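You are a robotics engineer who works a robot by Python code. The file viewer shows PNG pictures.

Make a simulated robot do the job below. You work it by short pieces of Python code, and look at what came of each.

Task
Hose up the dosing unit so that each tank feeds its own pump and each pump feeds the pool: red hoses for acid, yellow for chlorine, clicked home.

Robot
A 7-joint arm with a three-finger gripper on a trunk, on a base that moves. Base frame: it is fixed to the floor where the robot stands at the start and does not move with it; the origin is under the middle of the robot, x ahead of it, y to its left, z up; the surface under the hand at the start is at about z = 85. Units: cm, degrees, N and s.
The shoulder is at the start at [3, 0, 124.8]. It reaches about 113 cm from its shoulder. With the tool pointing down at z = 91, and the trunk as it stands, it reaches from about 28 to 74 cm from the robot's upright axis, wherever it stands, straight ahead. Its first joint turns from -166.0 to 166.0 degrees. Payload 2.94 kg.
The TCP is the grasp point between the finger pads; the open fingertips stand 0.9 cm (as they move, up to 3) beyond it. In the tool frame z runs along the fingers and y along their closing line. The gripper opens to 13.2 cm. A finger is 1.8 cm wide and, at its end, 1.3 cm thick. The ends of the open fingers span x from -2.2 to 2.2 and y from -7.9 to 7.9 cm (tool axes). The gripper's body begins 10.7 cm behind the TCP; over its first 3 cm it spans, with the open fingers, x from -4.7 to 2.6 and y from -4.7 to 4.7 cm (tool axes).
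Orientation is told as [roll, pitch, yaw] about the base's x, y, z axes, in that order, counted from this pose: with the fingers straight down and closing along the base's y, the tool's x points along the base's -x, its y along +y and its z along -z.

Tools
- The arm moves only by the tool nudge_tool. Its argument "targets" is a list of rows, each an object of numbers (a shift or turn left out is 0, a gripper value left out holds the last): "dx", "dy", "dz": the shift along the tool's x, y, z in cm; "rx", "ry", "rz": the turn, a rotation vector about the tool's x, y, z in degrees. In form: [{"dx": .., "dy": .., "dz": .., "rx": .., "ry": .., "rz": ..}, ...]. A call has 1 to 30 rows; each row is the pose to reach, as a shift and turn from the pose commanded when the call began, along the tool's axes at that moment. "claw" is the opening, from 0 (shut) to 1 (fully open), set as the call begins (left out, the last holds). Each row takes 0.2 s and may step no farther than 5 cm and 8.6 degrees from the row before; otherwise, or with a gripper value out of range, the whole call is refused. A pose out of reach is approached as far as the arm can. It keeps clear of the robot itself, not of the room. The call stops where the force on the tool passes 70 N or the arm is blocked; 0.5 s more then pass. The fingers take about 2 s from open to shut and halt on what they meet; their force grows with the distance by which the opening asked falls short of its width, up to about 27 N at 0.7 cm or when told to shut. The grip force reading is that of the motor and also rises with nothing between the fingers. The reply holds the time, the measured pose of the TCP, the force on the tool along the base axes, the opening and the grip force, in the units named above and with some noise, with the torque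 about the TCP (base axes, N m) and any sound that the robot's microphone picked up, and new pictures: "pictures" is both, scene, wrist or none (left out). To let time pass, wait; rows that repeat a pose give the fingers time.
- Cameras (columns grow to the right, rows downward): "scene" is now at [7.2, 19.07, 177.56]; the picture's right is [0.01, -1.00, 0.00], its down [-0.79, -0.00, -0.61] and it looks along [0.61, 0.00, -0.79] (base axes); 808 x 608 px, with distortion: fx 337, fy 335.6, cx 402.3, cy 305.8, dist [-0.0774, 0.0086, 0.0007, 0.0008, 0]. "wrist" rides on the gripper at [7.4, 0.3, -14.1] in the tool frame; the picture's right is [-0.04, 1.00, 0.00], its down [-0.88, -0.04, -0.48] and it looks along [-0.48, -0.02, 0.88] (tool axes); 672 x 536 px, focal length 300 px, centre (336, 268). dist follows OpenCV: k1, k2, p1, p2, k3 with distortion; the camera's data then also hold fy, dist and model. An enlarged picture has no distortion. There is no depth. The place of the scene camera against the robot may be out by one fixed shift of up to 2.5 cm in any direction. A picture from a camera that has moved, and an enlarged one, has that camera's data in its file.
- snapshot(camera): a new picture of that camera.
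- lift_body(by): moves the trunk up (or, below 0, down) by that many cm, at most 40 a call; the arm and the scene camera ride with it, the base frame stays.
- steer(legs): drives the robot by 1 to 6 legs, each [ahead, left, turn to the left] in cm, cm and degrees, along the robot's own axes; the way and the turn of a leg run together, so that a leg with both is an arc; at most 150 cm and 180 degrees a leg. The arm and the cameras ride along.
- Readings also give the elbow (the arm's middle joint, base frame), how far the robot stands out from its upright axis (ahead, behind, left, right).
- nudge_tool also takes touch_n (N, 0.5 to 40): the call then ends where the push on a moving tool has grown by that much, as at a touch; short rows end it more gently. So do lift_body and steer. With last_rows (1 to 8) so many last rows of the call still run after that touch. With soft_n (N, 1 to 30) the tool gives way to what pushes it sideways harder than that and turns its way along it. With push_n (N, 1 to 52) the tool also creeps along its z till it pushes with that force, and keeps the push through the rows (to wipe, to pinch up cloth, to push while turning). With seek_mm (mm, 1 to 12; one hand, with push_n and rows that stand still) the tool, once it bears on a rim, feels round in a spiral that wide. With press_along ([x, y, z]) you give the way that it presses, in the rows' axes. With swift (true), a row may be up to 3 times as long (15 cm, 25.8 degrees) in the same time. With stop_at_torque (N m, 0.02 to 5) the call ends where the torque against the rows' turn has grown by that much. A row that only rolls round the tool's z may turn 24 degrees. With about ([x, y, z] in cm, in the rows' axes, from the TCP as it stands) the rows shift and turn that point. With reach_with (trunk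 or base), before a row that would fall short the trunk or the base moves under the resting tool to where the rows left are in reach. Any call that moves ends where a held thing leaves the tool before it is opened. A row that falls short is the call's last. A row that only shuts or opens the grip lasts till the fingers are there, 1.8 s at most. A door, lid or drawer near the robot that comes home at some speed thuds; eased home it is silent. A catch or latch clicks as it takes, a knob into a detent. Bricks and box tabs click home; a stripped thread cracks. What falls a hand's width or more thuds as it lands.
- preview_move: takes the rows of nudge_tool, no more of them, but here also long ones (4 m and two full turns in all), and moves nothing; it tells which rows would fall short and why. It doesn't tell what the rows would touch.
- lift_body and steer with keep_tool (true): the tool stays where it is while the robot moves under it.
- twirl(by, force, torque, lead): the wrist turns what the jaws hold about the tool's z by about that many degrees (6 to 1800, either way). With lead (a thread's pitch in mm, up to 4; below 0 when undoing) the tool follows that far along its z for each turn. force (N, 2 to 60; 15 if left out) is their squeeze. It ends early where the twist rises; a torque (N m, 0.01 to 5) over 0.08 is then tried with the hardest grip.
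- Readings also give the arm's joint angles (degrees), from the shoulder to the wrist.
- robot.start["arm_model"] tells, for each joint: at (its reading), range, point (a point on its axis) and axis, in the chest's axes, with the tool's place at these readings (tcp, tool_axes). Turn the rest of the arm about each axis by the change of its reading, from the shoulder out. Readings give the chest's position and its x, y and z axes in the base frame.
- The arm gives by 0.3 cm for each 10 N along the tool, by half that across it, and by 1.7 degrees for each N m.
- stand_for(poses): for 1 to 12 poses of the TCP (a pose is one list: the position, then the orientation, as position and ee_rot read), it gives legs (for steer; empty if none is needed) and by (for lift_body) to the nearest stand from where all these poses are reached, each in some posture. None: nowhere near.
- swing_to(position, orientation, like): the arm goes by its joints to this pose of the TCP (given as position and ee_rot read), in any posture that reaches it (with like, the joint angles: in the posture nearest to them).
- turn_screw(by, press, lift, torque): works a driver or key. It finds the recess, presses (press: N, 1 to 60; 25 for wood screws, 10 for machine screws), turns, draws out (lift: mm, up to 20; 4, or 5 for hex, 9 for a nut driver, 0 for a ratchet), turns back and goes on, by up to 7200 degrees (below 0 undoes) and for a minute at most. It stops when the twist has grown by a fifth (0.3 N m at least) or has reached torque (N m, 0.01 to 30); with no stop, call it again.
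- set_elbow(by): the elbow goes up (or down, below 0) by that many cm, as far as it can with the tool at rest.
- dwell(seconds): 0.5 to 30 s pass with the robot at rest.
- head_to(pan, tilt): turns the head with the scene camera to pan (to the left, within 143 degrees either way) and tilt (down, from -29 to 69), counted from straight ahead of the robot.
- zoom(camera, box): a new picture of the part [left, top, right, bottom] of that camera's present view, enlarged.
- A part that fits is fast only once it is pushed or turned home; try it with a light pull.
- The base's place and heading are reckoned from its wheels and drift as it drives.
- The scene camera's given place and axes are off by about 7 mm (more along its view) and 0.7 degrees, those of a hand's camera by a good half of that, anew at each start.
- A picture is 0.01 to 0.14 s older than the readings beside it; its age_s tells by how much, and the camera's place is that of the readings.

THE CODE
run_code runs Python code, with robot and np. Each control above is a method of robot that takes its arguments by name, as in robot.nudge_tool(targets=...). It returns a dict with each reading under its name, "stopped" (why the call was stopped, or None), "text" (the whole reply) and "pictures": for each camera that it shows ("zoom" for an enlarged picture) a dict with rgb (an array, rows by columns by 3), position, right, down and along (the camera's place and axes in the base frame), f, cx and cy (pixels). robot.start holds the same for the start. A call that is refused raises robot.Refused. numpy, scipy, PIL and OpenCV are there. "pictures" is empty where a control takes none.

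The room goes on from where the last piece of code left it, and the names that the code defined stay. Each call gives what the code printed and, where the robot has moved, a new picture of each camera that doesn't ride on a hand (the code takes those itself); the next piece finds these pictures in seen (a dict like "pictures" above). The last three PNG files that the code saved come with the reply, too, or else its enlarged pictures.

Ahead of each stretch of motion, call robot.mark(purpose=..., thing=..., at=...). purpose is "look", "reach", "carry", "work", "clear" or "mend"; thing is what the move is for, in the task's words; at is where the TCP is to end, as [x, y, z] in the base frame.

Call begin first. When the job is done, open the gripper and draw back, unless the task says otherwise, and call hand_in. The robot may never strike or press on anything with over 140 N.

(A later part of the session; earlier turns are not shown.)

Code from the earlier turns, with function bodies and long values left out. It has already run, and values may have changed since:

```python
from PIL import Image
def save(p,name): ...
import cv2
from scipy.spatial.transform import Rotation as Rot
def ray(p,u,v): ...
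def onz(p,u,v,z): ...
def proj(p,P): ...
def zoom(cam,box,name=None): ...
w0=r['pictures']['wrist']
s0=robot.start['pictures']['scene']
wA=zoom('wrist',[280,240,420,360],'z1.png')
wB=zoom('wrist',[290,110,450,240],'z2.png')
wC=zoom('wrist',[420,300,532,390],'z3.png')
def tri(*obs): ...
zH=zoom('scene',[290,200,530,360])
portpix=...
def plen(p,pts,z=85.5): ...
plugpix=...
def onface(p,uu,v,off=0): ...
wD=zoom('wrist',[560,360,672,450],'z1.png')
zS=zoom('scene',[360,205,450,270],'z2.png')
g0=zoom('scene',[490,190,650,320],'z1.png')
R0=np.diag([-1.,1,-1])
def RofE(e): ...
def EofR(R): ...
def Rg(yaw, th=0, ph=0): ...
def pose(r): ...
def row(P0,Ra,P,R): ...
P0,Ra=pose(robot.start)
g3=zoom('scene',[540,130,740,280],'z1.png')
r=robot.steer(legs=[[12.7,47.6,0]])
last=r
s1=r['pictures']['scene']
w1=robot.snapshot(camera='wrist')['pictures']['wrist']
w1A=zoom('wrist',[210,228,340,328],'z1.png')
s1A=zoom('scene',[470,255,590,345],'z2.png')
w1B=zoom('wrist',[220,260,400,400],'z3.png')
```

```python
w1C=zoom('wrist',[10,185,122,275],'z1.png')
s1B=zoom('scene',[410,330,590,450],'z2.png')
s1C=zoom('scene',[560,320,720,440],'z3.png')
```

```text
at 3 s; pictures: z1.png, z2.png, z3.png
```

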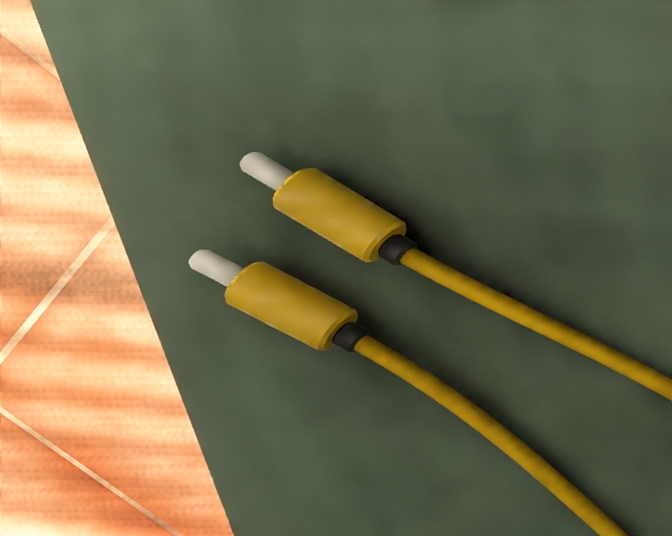

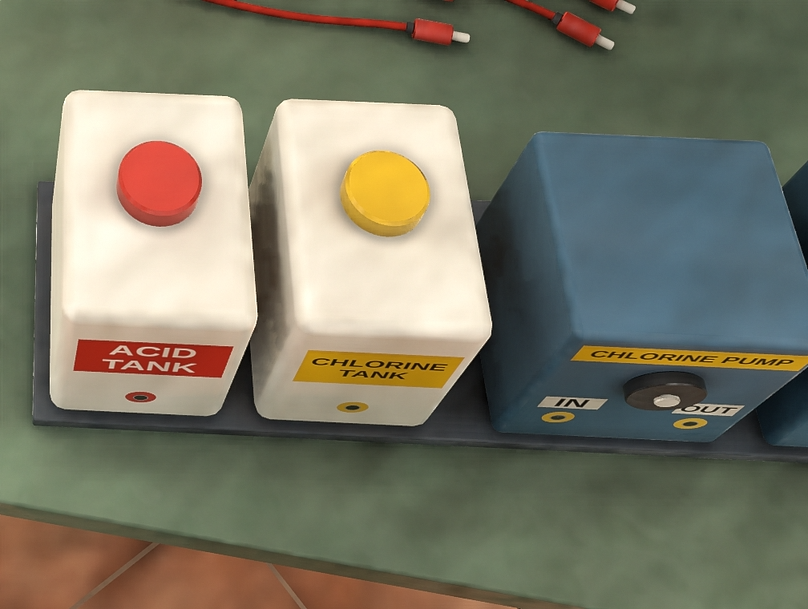

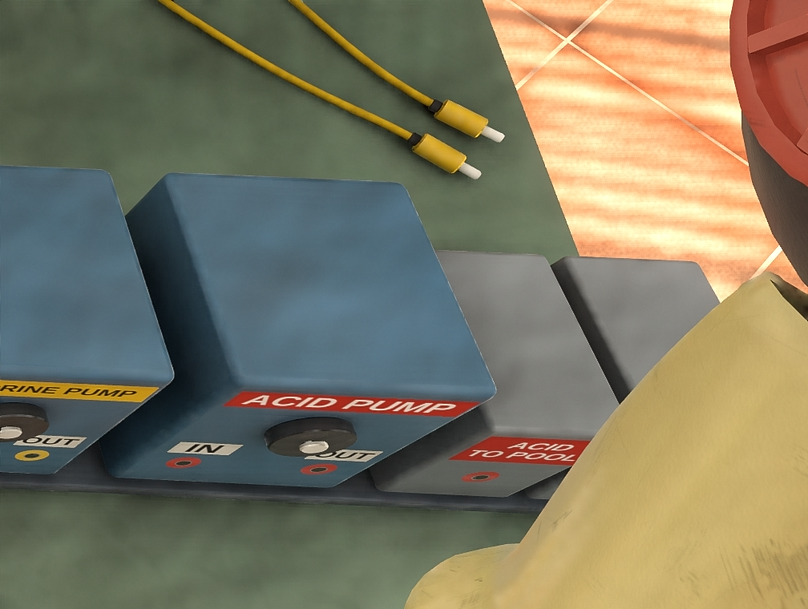

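```python
from scipy.optimize import least_squares
OBS=[] # name, cam, stand, pic, u, v
def add(name,cam,st,p,uv): OBS.append((name,cam,st,{k:v for k,v in p.items() if k!='rgb'},uv[0],uv[1]))
for k,(p,a,b) in plugpix.items(): add(k+'t','s',0,p,a);add(k+'b','s',0,p,b)
for k,(p,uu,v) in portpix.items(): add(k,'s',0,p,(uu,v))
for k,p,a,b in [('Y2a',wA,(198,110),(279,172)),('Y2b',wA,(137,174),(220,226)),('Y1a',wC,(161,178),(271,214)),('Y1b',wC,(109,261),(214,288))]: add(k+'t','w',0,p,a);add(k+'b','w',0,p,b)
add('CP','w',0,wB,(189,120));add('AP','w',0,wB,(439,119))
for k,p,a,b in [('R1a',w1A,(509,110),(634,130)),('R1b',w1A,(491,208),(613,223)),('R2a',w1A,(219,105),(328,166)),('R2b',w1A,(168,186),(278,241)),('Y1a',w1A,(59,323),(172,358)),('Y1b',w1A,(38,406),(151,432)),('Y2a',w1C,(249,161),(404,252)),('Y2b',w1C,(198,259),(355,340))]: add(k+'t','w',1,p,a);add(k+'b','w',1,p,b)
for k,p,a,b in [('R1a',s1A,(315,510),(221,493)),('R1b',s1A,(319,443),(227,430)),('R2a',s1A,(530,522),(443,478)),('R2b',s1A,(562,467),(476,427)),('Y1a',s1A,(637,377),(549,349)),('Y1b',s1A,(649,318),(560,296)),('Y2a',s1C,(478,175),(412,137)),('Y2b',s1C,(502,138),(433,104))]: add(k+'t','s',1,p,a);add(k+'b','s',1,p,b)
for k,p,uv in [('AT',s1B,(140.5,397.5)),('CT',s1B,(353,407.5)),('CI',s1B,(558,417.5)),('CO',s1B,(690,424)),('AI',s1C,(183,463)),('AO',s1C,(318.5,469.5)),('AP',s1C,(481,477.5))]: add(k,'s',1,p,uv)
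add('shelf','s',0,zS,(141,378));add('shelf','w',0,wD,(574,262));add('shelf','w',1,w1B,(197,300));add('shelf','s',1,s1A,(538,174))
def corr(p,c,b=None):
    q=dict(p);M=np.array([p['right'],p['down'],p['along']]).T
    U,_,V=np.linalg.svd(M);M=U@V
    pos=np.array(p['position'])+M@c[:3];M=M@Rot.from_rotvec(c[3:],degrees=True).as_matrix()
    if b is not None:
        B=Rot.from_euler('z',b[2],degrees=True).as_matrix();pos=B@pos+[b[0],b[1],0];M=B@M
    q['position']=pos;q['right'],q['down'],q['along']=M.T;return q
PN=['AT','CT','CI','CO','AI','AO','AP','CP']
def BA(ztab=(85,1.0),verbose=True):
    global CAL,PT,ZP
    names=sorted({o[0] for o in OBS});idx={n:i for i,n in enumerate(names)}
    X0=[tri(*[(o[3],o[4],o[5]) for o in OBS if o[0]==n])[0] for n in names]
    def f(x):
        cs,cw,b,zp,zq=x[:6],x[6:12],x[12:15],x[15],x[16];X=x[19:].reshape(-1,3);res=[]
        cache={}
        for n,cam,st,p,uu,v in OBS:
            key=(cam,st,tuple(p['position']),p['f'],p['cx'],p['cy'])
            if key not in cache: cache[key]=corr(p,cs if cam=='s' else cw,b if st==0 else None)
            q=cache[key]
            res+=list((proj(q,X[idx[n]])-[uu,v])/p['f']/(0.001 if cam=='s' else 0.002))
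        for n in names:
            if n[0] in 'RY': res.append((X[idx[n],2]-zp)/0.07)
            if n in PN: res+= [(X[idx[n],2]-zq)/0.02,(X[idx[n],0]-x[17]-x[18]*X[idx[n],1])/0.02]
        res+=list(cs[:3]/1.2)+list(cs[3:]/0.6)+list(cw[:3]/0.35)+list(cw[3:]/0.35)+list(b/[1,1,0.7])+[(zp-1-ztab[0])/ztab[1]]
        return np.array(res)
    s=least_squares(f,np.r_[np.zeros(15),86,90,49.5,0.044,np.ravel(X0)],loss='soft_l1')
    x=s.x;CAL={'s':x[:6],'w':x[6:12],'b':x[12:15]};PT=dict(zip(names,x[19:].reshape(-1,3)));ZP=x[15]
    print('rms',np.sqrt(np.mean(s.fun**2)).round(2),CAL,'zplug',x[15].round(2),'zport',x[16].round(2),'yaw',-np.degrees(np.arctan(x[18])).round(2))
    if verbose:
        for n in names: print(n,PT[n])
BA()
def C(p,cam,st=1): return corr(p,CAL[cam],CAL['b'] if st==0 else None)
def curve3(pa,A,pb,B):
    B=np.array(B,float);t=np.linspace(0,len(B)-1,400);Bi=np.c_[np.interp(t,range(len(B)),B[:,0]),np.interp(t,range(len(B)),B[:,1])]
    for i,a in enumerate(A):
        out=[]
        for z in np.arange(84,100,0.1):
            P=onz(pa,*a,z);d=np.linalg.norm(Bi-proj(pb,P),axis=1);out.append((d.min(),z))
        out=np.array(out);j=out[:,0].argmin();print(a,onz(pa,*a,out[j,1]),out[j,0].round(1))
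print('Y1');curve3(C(w1B,'w'),[(200,165),(300,194),(400,231),(450,262),(470,305),(455,340),(400,359),(340,346),(280,312),(200,256),(130,211)],C(zH,'s',0),[(425,299),(380,291),(330,276),(280,256),(262,246),(250,233),(246,217),(250,205),(260,197),(275,193),(290,194),(325,207),(365,236),(405,263),(438,277)])
print('R2');curve3(C(w1B,'w'),[(300,46),(400,94),(470,137),(520,178),(542,225),(520,268),(470,280),(400,260),(340,214),(260,133)],C(zH,'s',0),[(356,357),(300,334),(250,306),(218,280),(208,266),(206,255),(208,245),(215,237),(226,231),(240,229),(258,231),(275,238),(305,263),(335,295),(360,322),(380,335)])
for uv in [(197,300),(671,345)]: print(onz(C(w1B,'w'),*uv,85))
```

```text
rms 0.32 {'s': array([ 0.63, -0.17, -1.3 , -0.66, -0.01, -0.13]), 'w': array([ 0.05, -0.  ,  0.07, -0.  , -0.32,  0.  ]), 'b': array([0.33, 0.33, 0.1 ])} zplug 85.93 zport 89.79 yaw -2.3
AI [49.17 13.41 89.79]
AO [48.85  5.42 89.79]
AP [48.47 -4.11 89.79]
AT [50.88 55.8  89.79]
CI [49.85 30.34 89.79]
CO [49.53 22.38 89.79]
CP [ 48.1  -13.1   89.79]
CT [50.35 42.8  89.79]
R1ab [80.89 33.24 85.92]
R1at [79.94 28.67 85.92]
R1bb [84.81 32.26 85.93]
R1bt [84.02 27.66 85.93]
R2ab [81.96 21.73 85.93]
R2at [79.3  17.98 85.91]
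R2bb [85.13 19.31 85.93]
R2bt [82.6  15.5  85.92]
Y1ab [90.28 14.19 85.93]
Y1at [88.47  9.93 85.9 ]
Y1bb [93.9  12.61 85.93]
Y1bt [92.37  8.28 85.95]
Y2ab [ 74.18 -13.77  85.93]
Y2at [ 71.08 -17.18  85.9 ]
Y2bb [ 76.99 -16.61  85.93]
Y2bt [ 74.1  -20.23  85.95]
shelf [ 79.27  27.   112.16]
Y1
(200, 165) [93.66 19.7  84.  ] 0.1
(300, 194) [95.83 25.39 84.2 ] 0.5
(400, 231) [98.73 31.16 84.3 ] 0.1
(450, 262) [101.47  34.08  84.  ] 0.8
(470, 305) [103.63  35.22  85.5 ] 0.1
(455, 340) [105.41  34.22  86.6 ] 0.2
(400, 359) [108.11  30.65  85.3 ] 0.1
(340, 346) [95.73 28.79 97.  ] 2.2
(280, 312) [100.25  24.38  89.4 ] 0.2
(200, 256) [98.3  19.53 86.6 ] 0.2
(130, 211) [94.07 16.4  87.7 ] 1.6
R2
(300, 46) [85.75 26.42 84.4 ] 0.1
(400, 94) [88.25 31.81 85.7 ] 0.3
(470, 137) [89.69 35.55 88.  ] 0.0
(520, 178) [95.33 38.43 84.  ] 1.9
(542, 225) [98.84 39.73 84.  ] 0.3
(520, 268) [101.19  38.32  85.1 ] 0.1
(470, 280) [101.23  35.27  86.  ] 0.1
(400, 260) [98.06 31.31 87.8 ] 0.0
(340, 214) [94.89 28.11 87.5 ] 0.1
(260, 133) [91.45 23.52 84.2 ] 0.3
[103.03  18.36  85.  ]
[107.86  47.82  85.  ]
at 3 s; pictures: none, as the robot has not moved
```

```python
from scipy.interpolate import CubicSpline, PchipInterpolator
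LOG=[]
CMD=list(pose(last))
def path(wps,start=None,v=18.,w=32.,nmin=3,n=None):
    P0,Ra=start or CMD
    Ps=[np.array(P0,float)]+[np.array(p,float) for p,_ in wps];Rs=[Ra]+[R for _,R in wps]
    E=np.array([Rot.from_matrix(R@R0).as_euler('ZXY') for R in Rs]);E=np.unwrap(E,axis=0)
    d=[max(np.linalg.norm(Ps[i+1]-Ps[i])/v,np.degrees(Rot.from_matrix(Rs[i].T@Rs[i+1]).magnitude())/w,1e-3) for i in range(len(wps))]
    t=np.r_[0,np.cumsum(d)];T=t[-1]
    fp=PchipInterpolator(t,np.array(Ps));fe=PchipInterpolator(t,E)
    N=n or max(nmin,int(np.ceil(T/0.2))+2)
    while True:
        k=np.arange(N)+0.5;ramp=max(1.5,min(5,N/3))
        sp=np.minimum(1,np.minimum(k,N-k)/ramp);s=np.cumsum(sp)/sp.sum()*T
        out=[(fp(x),Rot.from_euler('ZXY',fe(x)).as_matrix()@R0) for x in s]
        al=[(Ps[0],Ra)]+out
        if all(np.linalg.norm(al[i+1][0]-al[i][0])<4.95 and np.degrees(Rot.from_matrix(al[i][1].T@al[i+1][1]).magnitude())<8.5 for i in range(N)): return out
        N+=1
def brief(r):
    print('\n'.join(l for l in r['text'].split('\n') if not l.startswith(('stands out','chest','head pan','robot x'))))
def go(wps,v=18.,w=32.,nmin=3,n=None,hold=0,dry=False,quiet=False,**kw):
    global CMD,last
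    out=path(wps,v=v,w=w,nmin=nmin,n=n);out+= [out[-1]]*hold
    if dry:
        st=max(1,int(np.ceil(len(out)/30)));sel=out[::-1][::st][::-1]
        print(len(out),robot.preview_move(targets=[row(*CMD,*o) for o in sel])['text']);return out
    while out:
        ch,out=out[:30],out[30:]
        r=robot.nudge_tool(targets=[row(*CMD,*o) for o in ch],**kw);last=r
        if r['stopped'] or 'push_n' in kw or 'soft_n' in kw:
            CMD=list(pose(r));break
        CMD=list(ch[-1])
    p=robot.snapshot(camera='wrist')['pictures']['wrist']
    LOG.append((pose(r),{k:v for k,v in p.items() if k!='rgb'},(CMD[0].copy(),CMD[1].copy())))
    r['w']=p
    if not quiet: brief(r);print('stopped',r['stopped'],'cmd',CMD[0],EofR(CMD[1]))
    return r
def plugpose(tip,boot):
    a=np.array(tip)-np.array(boot);a[2]=0;a/=np.linalg.norm(a);mid=(np.array(tip)+np.array(boot))/2
    return mid+a*(2.34-1.3),a,np.degrees(np.arctan2(a[1],a[0]))  # front face centre, axis, yaw
F,a,yaw=plugpose(PT['R1at'],PT['R1ab']);print(F,a,yaw)
R=Rg(yaw,10);G=F-2.35*a;Pg=G-R[:,2]*2.5;Ppre=Pg-R[:,2]*5
wps=[([75,40.5,111],Rg(-65,7)),(Pg-R[:,2]*11+[0,1,0],Rg(yaw+6,10)),(Ppre,R)]
go(wps,dry=True)
robot.mark(purpose='reach',thing='red hose, first plug',at=[float(x) for x in Pg])
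r=go(wps,claw=0.23);save(r['w'],'w.png');w2=r['w']
c=proj(w2,G);print(c)
w2A=zoom('wrist',[c[0]-60,c[1]-35,c[0]+60,c[1]+60],'z1.png')
s=robot.snapshot(camera='scene')['pictures']['scene'];c=proj(s,G+[0,0,5]);s2A=zoom('scene',[c[0]-50,c[1]-40,c[0]+50,c[1]+35],'z2.png')
```

```text
[80.2  29.94 85.92] [-0.2  -0.98  0.  ] -101.79526427237333
19 every row is in reach
time: 8.3
position: [80.94, 33.43, 93.56]
ee_rot: [-0.1, -9.8, -101.6]
contact_force: [-0.2, 0.3, -0.8]
ft_torque: [0.01, -0.04, 0.0]
gripper_width: 3.03
finger_force: 0.1
joint angles: [8.8, 38.0, 25.1, 75.8, -14.4, 42.3, 103.8]
elbow: [51.41, 42.3, 148.96]
joints allow a turn about the tool's z of: [70.0, -270.0]
trunk travel left (down, up): [-31.2, 22.8]
stopped None cmd [80.95 33.51 93.31] [   0.   -10.  -101.8]
[338.19 216.08]
at 8 s; pictures: scene, w.png, z1.png, z2.png
```

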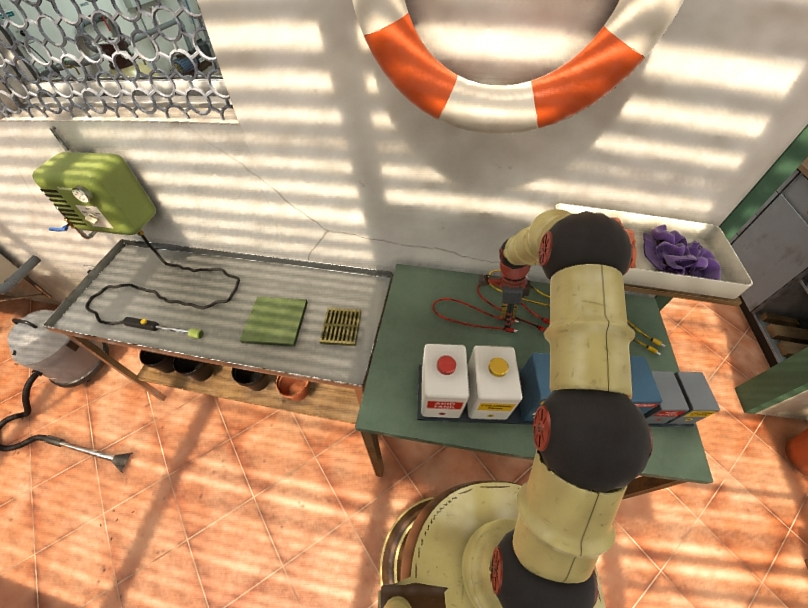

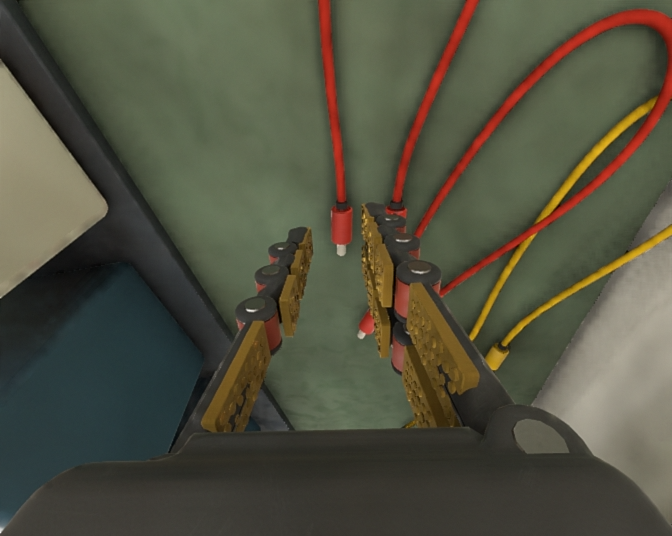

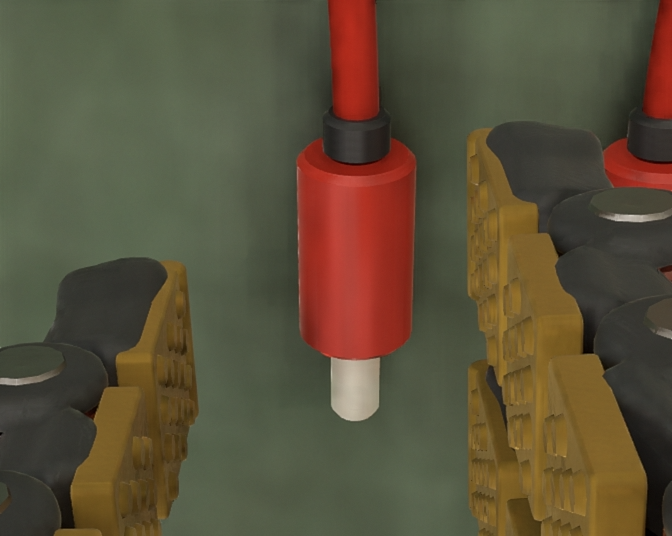

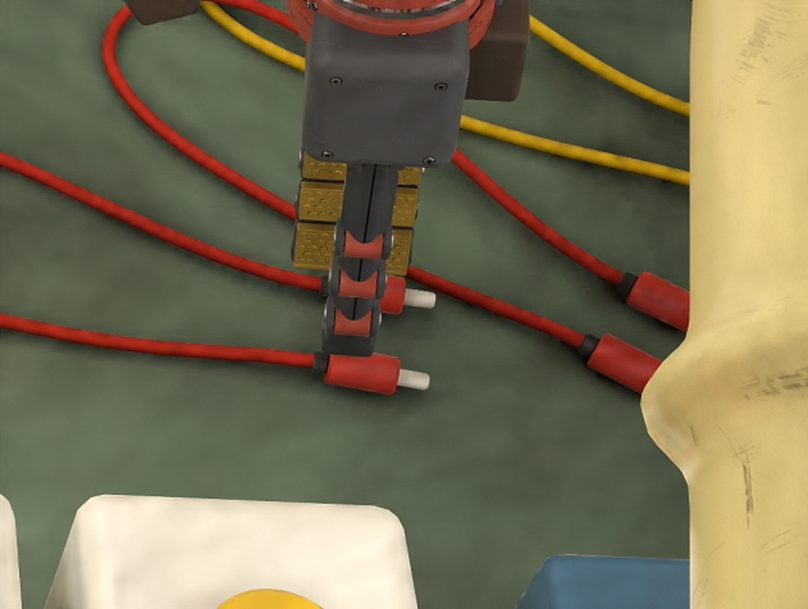

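```python
np.set_printoptions(precision=3,suppress=True)
def camM(p):
    M=np.array([p['right'],p['down'],p['along']]).T;U,_,V=np.linalg.svd(M);return U@V
for rr,p in ((robot.start,w0),(last,w2)):
    P,R=pose(rr);print(R.T@(p['position']-P),Rot.from_matrix(R.T@camM(p)).as_euler('xyz',degrees=True))
P,R=pose(last);CT_=R.T@(w2['position']-P);CR_=R.T@camM(w2)
def toolcam(p,c=None):
    q={k:v for k,v in p.items() if k!='rgb'};q['position']=CT_;q['right'],q['down'],q['along']=CR_.T
    return corr(q,CAL['w'] if c is None else c)
q=toolcam(w2A)
for uv,x in [((186,263),.9),((198,420),-.9),((468,130),2.2),((468,300),.4),((468,362),-.4),((468,505),-2.2)]:
    o,d=ray(q,*uv);print(x,o+d*(x-o[0])/d[0],o+d*(3-o[2])/d[2])
pw=C(w2A,'w')
for n,uv in [('tip',(355,404)),('front',(356,320)),('rear',(357,172)),('boot',(357,122)),('L',(297,180)),('R',(416,180))]: print(n,onz(pw,*uv,85.92))
print(proj(pw,PT['R1at']),proj(pw,PT['R1ab']))
w2B=zoom('wrist',[330,290,530,420],'z1.png');print(proj(C(w2B,'w'),PT['R2at']),proj(C(w2B,'w'),PT['Y1bb']))
ps=C(s2A,'s');print(proj(ps,PT['R1at']),proj(ps,PT['R1ab']))
for pt in ([2.2,1.5,3],[-2.2,1.5,3],[.9,-2.5,3],[-.9,-2.5,3]): print(pt,proj(ps,P+R@pt))
```

```text
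[  7.415   0.177 -14.027] [-28.361   0.102  92.349]
[  7.38    0.158 -13.991] [-28.342  -0.01   92.499]
0.9 [ 0.9   -1.691  3.358] [ 1.034 -1.652  3.   ]
-0.9 [-0.9   -1.693  3.147] [-0.829 -1.676  3.   ]
2.2 [2.2   1.395 3.493] [2.346 1.361 3.   ]
0.4 [0.4   1.363 3.191] [0.477 1.35  3.   ]
-0.4 [-0.4    1.368  3.328] [-0.253  1.346  3.   ]
-2.2 [-2.2    1.354  3.274] [-2.048  1.336  3.   ]
tip [80.047 28.913 85.92 ]
front [80.403 30.317 85.92 ]
rear [80.96  32.559 85.92 ]
boot [81.129 33.258 85.92 ]
L [80.159 32.642 85.92 ]
R [81.692 32.251 85.92 ]
[351.619 418.862] [339.573 127.137]
[ 98.28  209.038] [579.646 241.098]
[428.723 380.79 ] [314.567 360.693]
[2.2, 1.5, 3] [295.329 264.931]
[-2.2, 1.5, 3] [408.317 272.646]
[0.9, -2.5, 3] [325.687 347.199]
[-0.9, -2.5, 3] [372.937 350.781]
at 8 s; pictures: z1.png
```

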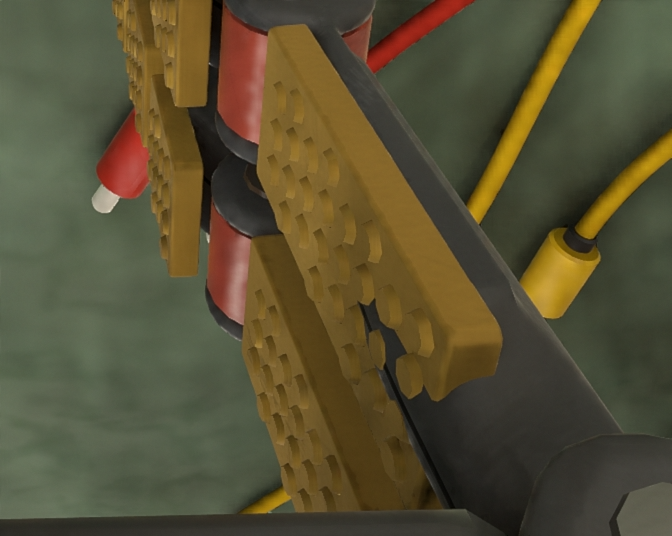

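```python
CT_=np.array([7.4,0.3,-14.1]);CR_=Rot.from_euler('xyz',[-28.35,0.05,92.42],degrees=True).as_matrix()
def tcp(p):
    R=camM(p)@CR_.T;return np.array(p['position'])-R@CT_,R
add('R1at','w',1,w2A,(355,410));add('R1ab','w',1,w2A,(357,121));add('R2at','w',1,w2B,(103,204));add('Y1bb','w',1,w2B,(584,234))
add('R1at','s',1,s2A,(429,381));add('R1ab','s',1,s2A,(315,361))
FING=[(toolcam(w2A,np.zeros(6)),uv,P) for uv,P in [((186,263),(.9,-1.515,3)),((198,420),(-.9,-1.515,3)),((468,130),(2.2,1.515,3)),((468,300),(.4,1.515,3)),((468,362),(-.4,1.515,3)),((468,505),(-2.2,1.515,3))]]
def BA(ztab=(85,0.5),show=()):
    global CAL,PT,ZP
    names=sorted({o[0] for o in OBS});idx={n:i for i,n in enumerate(names)}
    X0=[PT[n] if n in PT else tri(*[(o[3],o[4],o[5]) for o in OBS if o[0]==n])[0] for n in names]
    def f(x):
        cs,cw,b,zp,zq=x[:6],x[6:12],x[12:15],x[15],x[16];X=x[19:].reshape(-1,3);res=[]
        cache={}
        for n,cam,st,p,uu,v in OBS:
            key=(cam,st,tuple(p['position']),p['f'],p['cx'],p['cy'])
            if key not in cache: cache[key]=corr(p,cs if cam=='s' else cw,b if st==0 else None)
            q=cache[key]
            res+=list((proj(q,X[idx[n]])-[uu,v])/p['f']/(0.001 if cam=='s' else 0.002))
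        for p,uv,P in FING: res+=list((proj(corr(p,cw),P)-uv)/p['f']/0.005)
        for n in names:
            if n[0] in 'RY': res.append((X[idx[n],2]-zp)/0.07)
            if n in PN: res+= [(X[idx[n],2]-zq)/0.02,(X[idx[n],0]-x[17]-x[18]*X[idx[n],1])/0.02]
        res+=list(cs[:3]/1.2)+list(cs[3:]/0.6)+list(cw[:3]/0.35)+list(cw[3:]/0.35)+list(b/[1,1,0.7])+[(zp-0.9-ztab[0])/ztab[1]]
        return np.array(res)
    s=least_squares(f,np.r_[CAL['s'],CAL['w'],CAL['b'],86,90,48.6,0.04,np.ravel(X0)],loss='soft_l1')
    x=s.x;CAL={'s':x[:6],'w':x[6:12],'b':x[12:15]};PT=dict(zip(names,x[19:].reshape(-1,3)));ZP=x[15]
    print('rms',np.sqrt(np.mean(s.fun**2)).round(2),CAL,'zplug',x[15].round(2),'zport',x[16].round(2),'yaw',-np.degrees(np.arctan(x[18])).round(2))
    for n in show: print(n,PT[n])
BA(show=['R1at','R1ab'])
print(tcp(w2)[0],EofR(tcp(w2)[1]),tcp(w0)[0],tcp(w1)[0])
def plugpose(tip,boot):
    a=np.array(tip)-np.array(boot);a[2]=0;a/=np.linalg.norm(a);mid=(np.array(tip)+np.array(boot))/2
    return mid+a*1.0,a,np.degrees(np.arctan2(a[1],a[0]))
def graspP(F,a,th,ztab,back=0.05,clear=0.1):
    t=np.radians(th);P=F-a*(back+2.2*np.cos(t)+3*np.sin(t));P[2]=ztab+clear+3*np.cos(t)+2.2*abs(np.sin(t));return P
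pw=C(w2A,'w');F,a,yaw=plugpose(onz(pw,355,410,ZP),onz(pw,357,121,ZP));print(F,yaw)
Pg=graspP(F,a,10,ZP-0.9);print(Pg)
CMD=list(tcp(w2))
r=go([(Pg+[0,0,2]-0.35*a,Rg(yaw,10)),(Pg,Rg(yaw,10))],v=5,touch_n=5)
print(tcp(r['w'])[0],EofR(tcp(r['w'])[1]))
GB=[276,190,396,310]
w3A=zoom('wrist',GB,'z1.png')
if not r['stopped']:
    r=robot.nudge_tool(targets=[{}],claw=0.075);brief(r);last=r
    w3B=zoom('wrist',GB,'z2.png')
```

```text
rms 0.33 {'s': array([ 0.478, -0.286, -1.516, -0.666,  0.027, -0.071]), 'w': array([ 0.049,  0.084,  0.024,  0.003, -0.349,  0.071]), 'b': array([0.219, 0.165, 0.098])} zplug 85.8 zport 89.69 yaw -2.38
R1at [79.998 28.633 85.823]
R1ab [81.077 33.154 85.785]
[80.769 33.429 93.454] [  -0.146   -9.79  -101.68 ] [ 50.809 -13.311 124.019] [ 63.851  34.938 124.166]
[80.287 29.912 85.797] -104.0404072792545
[80.951 32.568 88.334]
time: 11.1
position: [81.09, 32.56, 88.44]
ee_rot: [0.0, -9.9, -104.0]
contact_force: [-0.4, -0.3, 0.1]
ft_torque: [0.03, -0.02, 0.03]
gripper_width: 3.03
finger_force: 0.1
joint angles: [9.4, 42.9, 26.2, 72.9, -15.7, 39.6, 107.0]
elbow: [53.07, 41.86, 145.1]
joints allow a turn about the tool's z of: [60.0, -280.0]
trunk travel left (down, up): [-31.2, 22.8]
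stopped None cmd [80.951 32.568 88.334] [   0.    -10.   -104.04]
[80.913 32.635 88.433] [  -0.117  -10.139 -104.033]
time: 12.8
position: [81.1, 32.54, 88.47]
ee_rot: [-0.2, -10.0, -104.0]
contact_force: [0.2, -0.2, -0.5]
mean force: [0.03, -0.04, 0.08]
ft_torque: [-0.02, -0.03, 0.03]
gripper_width: 1.55
finger_force: 16.0
joint angles: [9.4, 42.9, 26.2, 72.8, -15.6, 39.8, 106.9]
elbow: [53.07, 41.86, 145.1]
joints allow a turn about the tool's z of: [60.0, -280.0]
trunk travel left (down, up): [-31.2, 22.8]
at 13 s; pictures: scene, z1.png, z2.png
```

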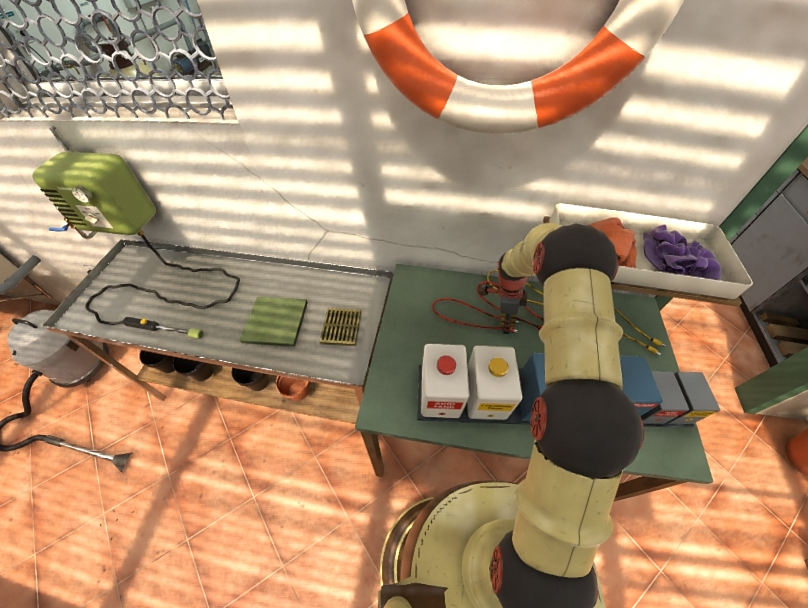

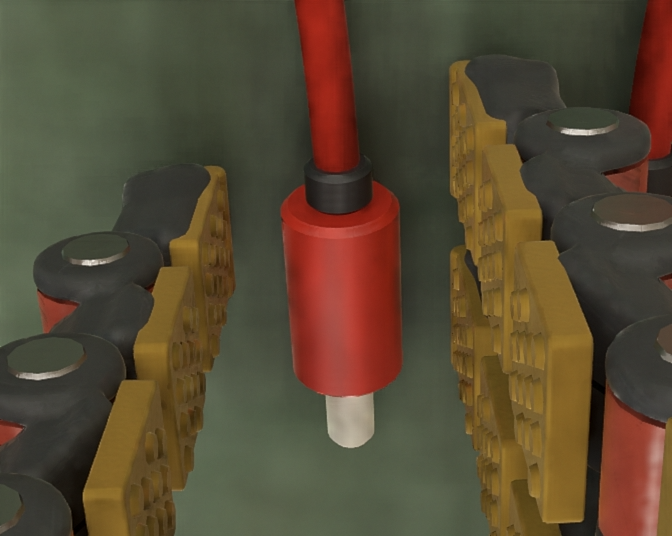

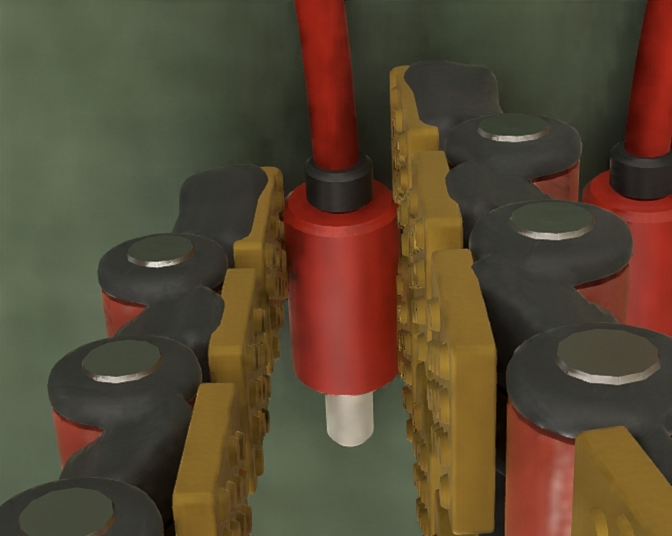

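```python
def inhand(p,tip,boot,z=85.8):
    pw=C(p,'w');P,R=tcp(p);T=R.T@(onz(pw,*tip,z)-P);B=R.T@(onz(pw,*boot,z)-P);print('tip',T,'boot',B,np.linalg.norm(T-B));return T,B
TIP,BOOT=inhand(w3B,(350,433),(338,172))
print([onz(C(s0,'s',0),*uv,85) for uv in [(208,383),(532,438),(283,242)]],onz(C(w0,'w',0),303,16,85),onz(C(w1,'w'),650,24,85))
wps=[([81,36,100],Rg(-98,12)),([80,39,124],Rg(-70,18)),([79,37,143],Rg(-40,26)),([73,35,166],Rg(-15,40))]
go(wps,dry=True)
robot.mark(purpose='carry',thing='red hose to the acid tank port',at=[45,56,92.4])
r=go(wps,v=17,claw=0.05);save(r['w'],'w.png')
```

```text
tip [-3.561 -0.011  3.321] boot [0.985 0.014 2.515] 4.616788049119409
[array([47.793, 78.438, 85.   ]), array([ 32.659, -16.705,  85.   ]), array([111.072,  69.058,  85.   ])] [ 32.504 -16.967  85.   ] [48.405 79.229 85.   ]
25 every row is in reach
time: 19.2
position: [72.86, 35.43, 166.08]
ee_rot: [-0.1, -39.9, -15.2]
contact_force: [0.1, -0.3, -0.8]
ft_torque: [0.02, -0.01, 0.01]
gripper_width: 1.55
finger_force: 26.7
joint angles: [11.5, -2.1, 0.9, 72.5, -2.7, 68.9, 3.9]
elbow: [18.59, 47.32, 169.54]
joints allow a turn about the tool's z of: [160.0, -170.0]
trunk travel left (down, up): [-31.2, 22.8]
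stopped None cmd [ 73.  35. 166.] [  0. -40. -15.]
at 19 s; pictures: scene, w.png
```

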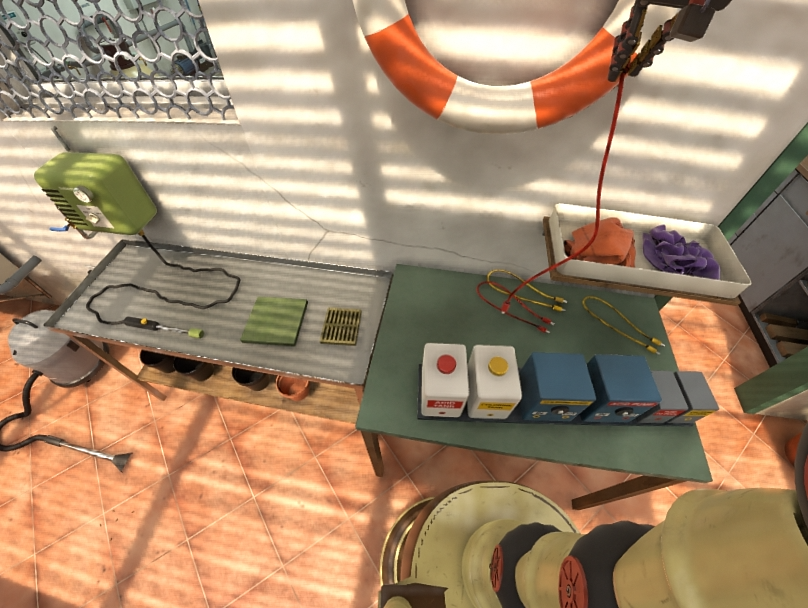

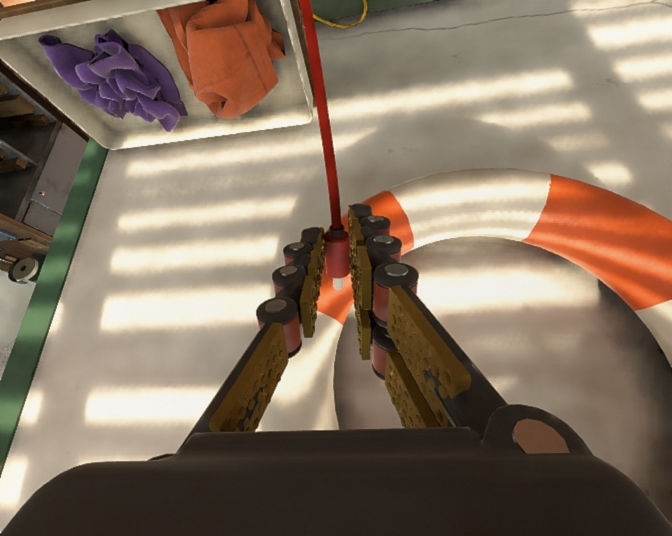

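```python
h1=zoom('scene',[470,275,550,335],'z1.png');print(h1['f'])
h2=zoom('scene',[400,30,780,330],'z2.png')
import time
time.sleep(0.4)
h3=zoom('scene',[470,275,550,335],'z3.png')
```

```text
3320.8
at 22 s; pictures: z1.png, z2.png, z3.png
```

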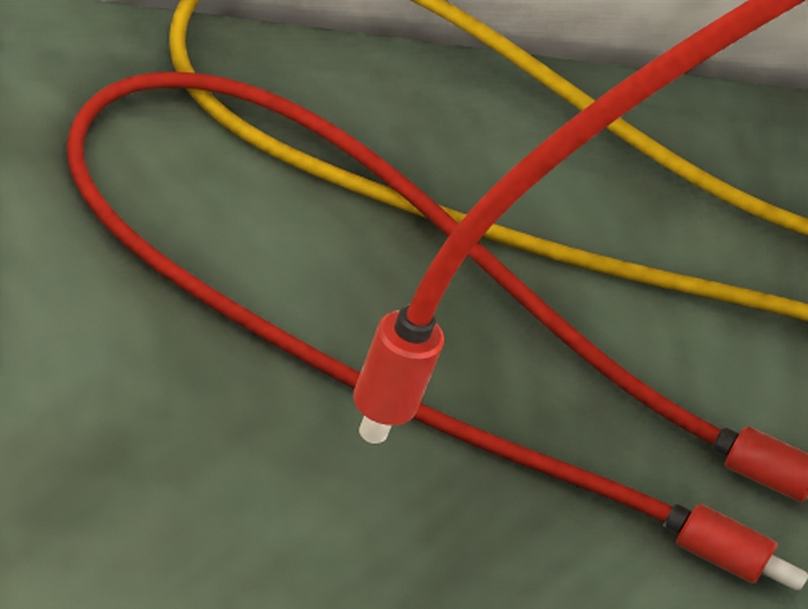

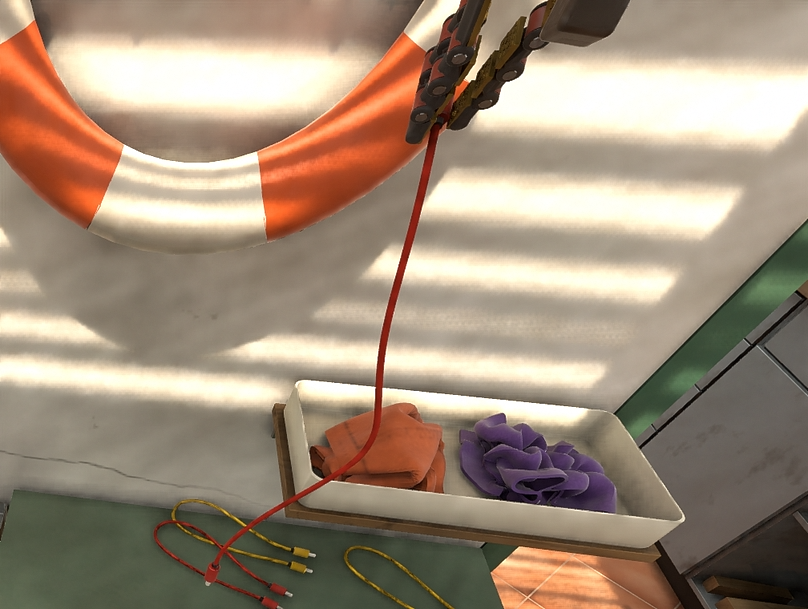

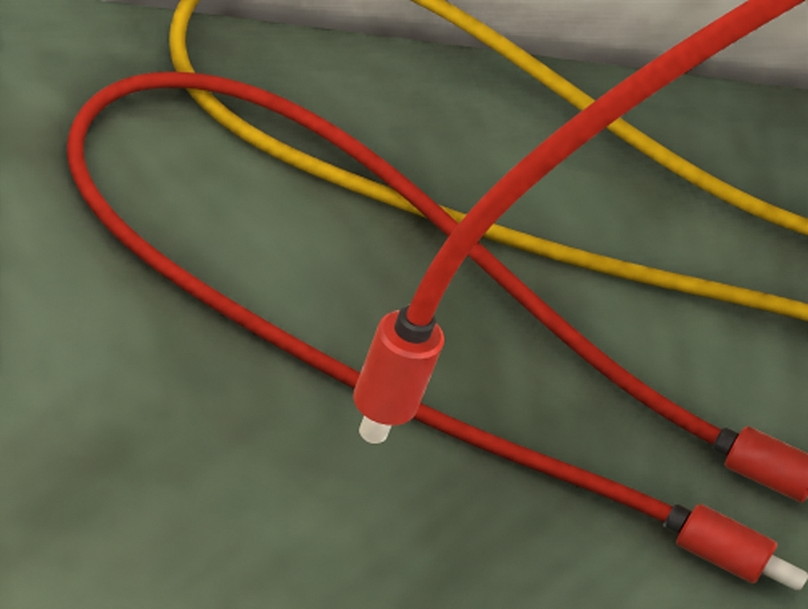

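```python
rest=np.array([onz(C(zH,'s',0),*q,85.4) for q in [(250,365),(200,363),(150,354),(100,343),(65,330),(51,310),(58,290),(80,280),(115,280),(150,292),(190,312),(225,329),(262,338)]])
def resample(P,n):
    s=np.r_[0,np.cumsum(np.linalg.norm(np.diff(P,axis=0),axis=1))];Q=CubicSpline(s,P)(np.linspace(0,s[-1],400))
    s=np.r_[0,np.cumsum(np.linalg.norm(np.diff(Q,axis=0),axis=1))];t=np.linspace(0,s[-1],n+1)
    return np.array([np.interp(t,s,Q[:,i]) for i in range(Q.shape[1])]).T,s[-1]
NS=22
class Rod:
    def __init__(s,rest,yawA,yawB,Lg=8,mp=15,gj=0.8):
        Q,L=resample(rest,NS);s.h=L/NS
        ang=np.unwrap(np.r_[np.radians(yawA+180),np.arctan2(*np.diff(Q,axis=0)[:,1::-1].T),np.radians(yawB)])
        s.Rr=Rot.from_rotvec(np.diff(ang)[:,None]*[0,0,1]).as_matrix()
        s.n=NS+1;s.q=np.zeros((s.n,3));s.set(Lg,mp,gj)
        s.own=np.r_[np.arange(NS),NS,NS,NS];s.rad=np.r_[np.full(NS,0.3),0.8,0.8,0.35]
        s.mask=(s.own[:,None]>=np.arange(s.n)[None,:]).astype(float)
    def set(s,Lg,mp,gj):
        s.K=np.tile(Lg**3/s.h*np.array([gj,1,1]),(s.n,1));s.W=np.r_[np.full(NS,s.h),mp/2,mp/2,0]
    def fk(s,q,P,R):
        D=s.Rr@Rot.from_rotvec(q).as_matrix();Rs=np.empty((s.n,3,3));J=np.empty((s.n,3));p=np.array(P,float)
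        for i in range(s.n):
            R=R@D[i];Rs[i]=R;J[i]=p;p=p+R[:,0]*s.h
        X=np.r_[J[1:],J[-1]+np.outer([0.9,2.9,4.3],R[:,0])];return X,J,Rs
    def sdf(s,X,boxes):
        out=[]
        for c,h,B in boxes:
            l=(X-c)@B;d=np.abs(l)-h;o=np.maximum(d,0);no=np.linalg.norm(o,axis=1);ins=no<1e-9
            n=o/np.maximum(no,1e-9)[:,None];n[ins]=np.eye(3)[d[ins].argmax(1)];n=(n*np.sign(l))@B.T
            out.append((no+np.minimum(d.max(1),0)-s.rad,n))
        return out
    def solve(s,P,R,boxes=(),mu=0.6,iters=30,damp=0.0):
        kc=150.;Xp=getattr(s,'X',None)
        if Xp is None: Xp=s.fk(s.q,P,R)[0]
        Nf=getattr(s,'Nf',np.zeros(len(s.W)));eps=0.01
        def En(q):
            X,J,Rs=s.fk(q,P,R);c=s.sdf(X,boxes);u=np.sqrt(((X-Xp)**2).sum(1)+eps**2)
            return 0.5*(s.K*q*q).sum()+s.W@X[:,2]+sum(0.5*kc*(np.minimum(d,0)**2).sum() for d,n in c)+mu*Nf@u+0.5*damp*(u*u).sum(),X,J,Rs,c,u
        e,X,J,Rs,c,u=En(s.q)
        for it in range(iters):
            g=np.zeros_like(X);g[:,2]=s.W;wf=mu*Nf/u+damp;g+=wf[:,None]*(X-Xp);H=wf[:,None,None]*np.eye(3)
            for d,n in c:
                m=d<0;g+=(kc*d*m)[:,None]*n;H=H+(kc*(d<0.01))[:,None,None]*n[:,:,None]*n[:,None,:]
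            r=(X[:,None,:]-J[None,:,:])*s.mask[:,:,None]
            A=Rs@Rot.from_rotvec(-s.q/2).as_matrix()
            Jm=np.cross(A.transpose(0,2,1)[None],r[:,:,None,:]).reshape(len(X),-1,3)
            G=np.einsum('pkd,pd->k',Jm,g)+(s.K*s.q).ravel()
            H=H+np.eye(3)*(s.W/25)[:,None,None]
            Jf=Jm.transpose(1,0,2).reshape(Jm.shape[1],-1)
            HH=(Jm@H).transpose(1,0,2).reshape(Jm.shape[1],-1)@Jf.T+np.diag(s.K.ravel()*1.2)
            dq=-np.linalg.solve(HH,G).reshape(-1,3);t=min(1,0.3/max(np.abs(dq).max(),1e-9))
            for _ in range(10):
                o=En(s.q+t*dq)
                if o[0]<e: break
                t*=0.4
            else: break
            de=e-o[0];s.q=s.q+t*dq;e,X,J,Rs,c,u=o
            if de<2e-3: break
        s.X=X;s.Nf=0.5*Nf+0.5*sum((-kc*np.minimum(d,0) for d,n in c),np.zeros(len(X)));return X
def rootof(P,R,th=10):
    t=np.radians(th);ex=np.array([np.cos(t),0,-np.sin(t)]);ez=np.array([-np.sin(t),0,-np.cos(t)])
    return np.array(P)+R@np.array([0.985,0,2.515]),R@np.c_[ex,np.cross(ez,ex),ez]
rod=Rod(rest,-102,-99.8)
Pc,Rc=tcp(last['w']);rt=rootof(Pc,Rc)
ph=C(h2,'s');tr=np.array([(435,128),(425,175),(412,230),(396,290),(384,340),(379,390),(377,425),(368,448),(345,468),(305,492),(265,515),(235,537),(218,560),(208,584)],float);trd,_=resample(tr,300)
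t0=time.time();best=[]
for Lg in (5,6.5,8,10):
  for mp in (8,20,40):
    rod.set(Lg,mp,0.8);X=rod.solve(*rt,iters=200)
    uv=np.array([proj(ph,x) for x in X]);err=np.linalg.norm(uv[:,None]-trd[None],axis=2).min(1)
    print(Lg,mp,err.mean().round(1),np.linalg.norm(uv[-1]-tr[-1]).round(1),X[-2].round(1));best.append((err.mean(),Lg,mp,uv))
print(time.time()-t0)
im=h2['rgb'].copy()
for b,col in zip(sorted(best,key=lambda b:b[0])[:2],[(0,255,0),(0,0,255)]):
    for p in b[3]: cv2.circle(im,tuple(int(x) for x in p),3,col,-1)
Image.fromarray(im).save('z1.png')
```

```text
5 8 26.1 20.4 [ 73.   35.1 106.1]
5 20 26.6 19.2 [ 73.   35.2 106.1]
5 40 27.2 18.9 [ 73.   35.2 106. ]
6.5 8 23.1 18.9 [ 72.4  35.6 106.5]
6.5 20 24.3 18.6 [ 72.4  35.5 106.3]
6.5 40 25.2 18.9 [ 72.6  35.3 106.2]
8 8 19.0 16.0 [ 71.8  36.3 107. ]
8 20 20.8 17.9 [ 71.9  35.8 106.7]
8 40 22.4 18.8 [ 72.1  35.5 106.4]
10 8 11.7 7.8 [ 71.1  38.  108.2]
10 20 14.9 15.0 [ 71.1  36.7 107.6]
10 40 18.1 18.4 [ 71.3  36.  107. ]
0.07619571685791016
at 22 s; pictures: z1.png
```

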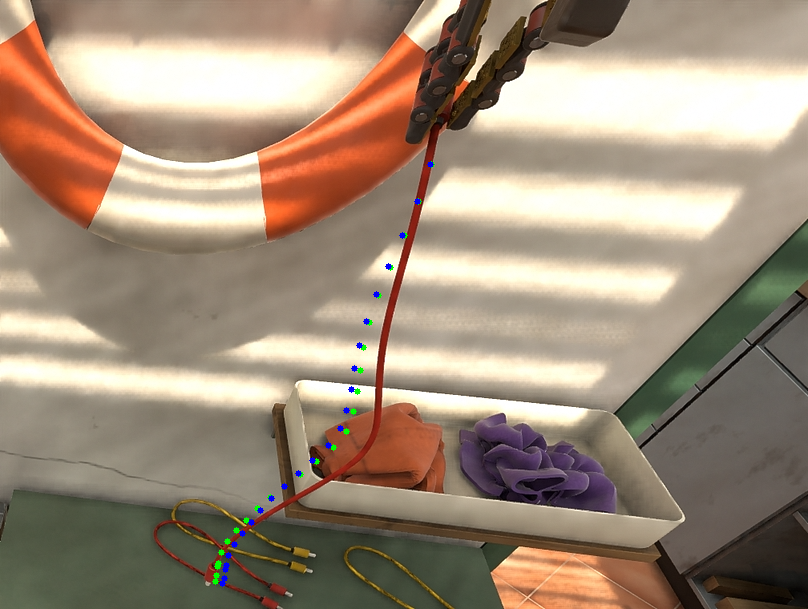

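```python
best=[]
for Lg in (11,12,13,14,16,18):
  for mp in (8,16,30,60):
   for gj in (0.5,1):
    rod.set(Lg,mp,gj);X=rod.solve(*rt,iters=200)
    uv=np.array([proj(ph,x) for x in X]);err=np.linalg.norm(uv[:,None]-trd[None],axis=2).min(1)
    best.append((err.mean()+0.2*np.linalg.norm(uv[-1]-tr[-1]),(Lg,mp,gj),X[-2].round(1),uv))
best.sort(key=lambda b:b[0])
for b in best[:10]: print(b[:3])
im=h2['rgb'].copy()
for b,col in zip(best[:2],[(0,255,0),(0,0,255)]):
    for p in b[3]: cv2.circle(im,tuple(int(x) for x in p),3,col,-1)
Image.fromarray(im).save('z1.png')
```

```text
(np.float64(4.079893799103884), (14, 30, 1), array([ 69.7,  38.6, 109.9]))
(np.float64(4.713876569796932), (13, 16, 1), array([ 70.2,  39.7, 110.2]))
(np.float64(5.382526666406998), (14, 30, 0.5), array([ 70.7,  38. , 110. ]))
(np.float64(6.640819812463128), (13, 16, 0.5), array([ 71.7,  38.7, 110.4]))
(np.float64(7.30064189085606), (12, 16, 1), array([ 70.4,  38.7, 109.2]))
(np.float64(7.7321826797472255), (12, 16, 0.5), array([ 71.1,  38.3, 109.3]))
(np.float64(7.968338368199076), (16, 60, 1), array([ 69.2,  37.7, 109.8]))
(np.float64(8.110498754861613), (13, 30, 0.5), array([ 70.5,  37.6, 109.1]))
(np.float64(8.482282547315988), (16, 60, 0.5), array([ 69.9,  37.3, 110. ]))
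(np.float64(8.538654911833339), (13, 30, 1), array([ 70. ,  37.8, 109. ]))
at 22 s; pictures: z1.png
```

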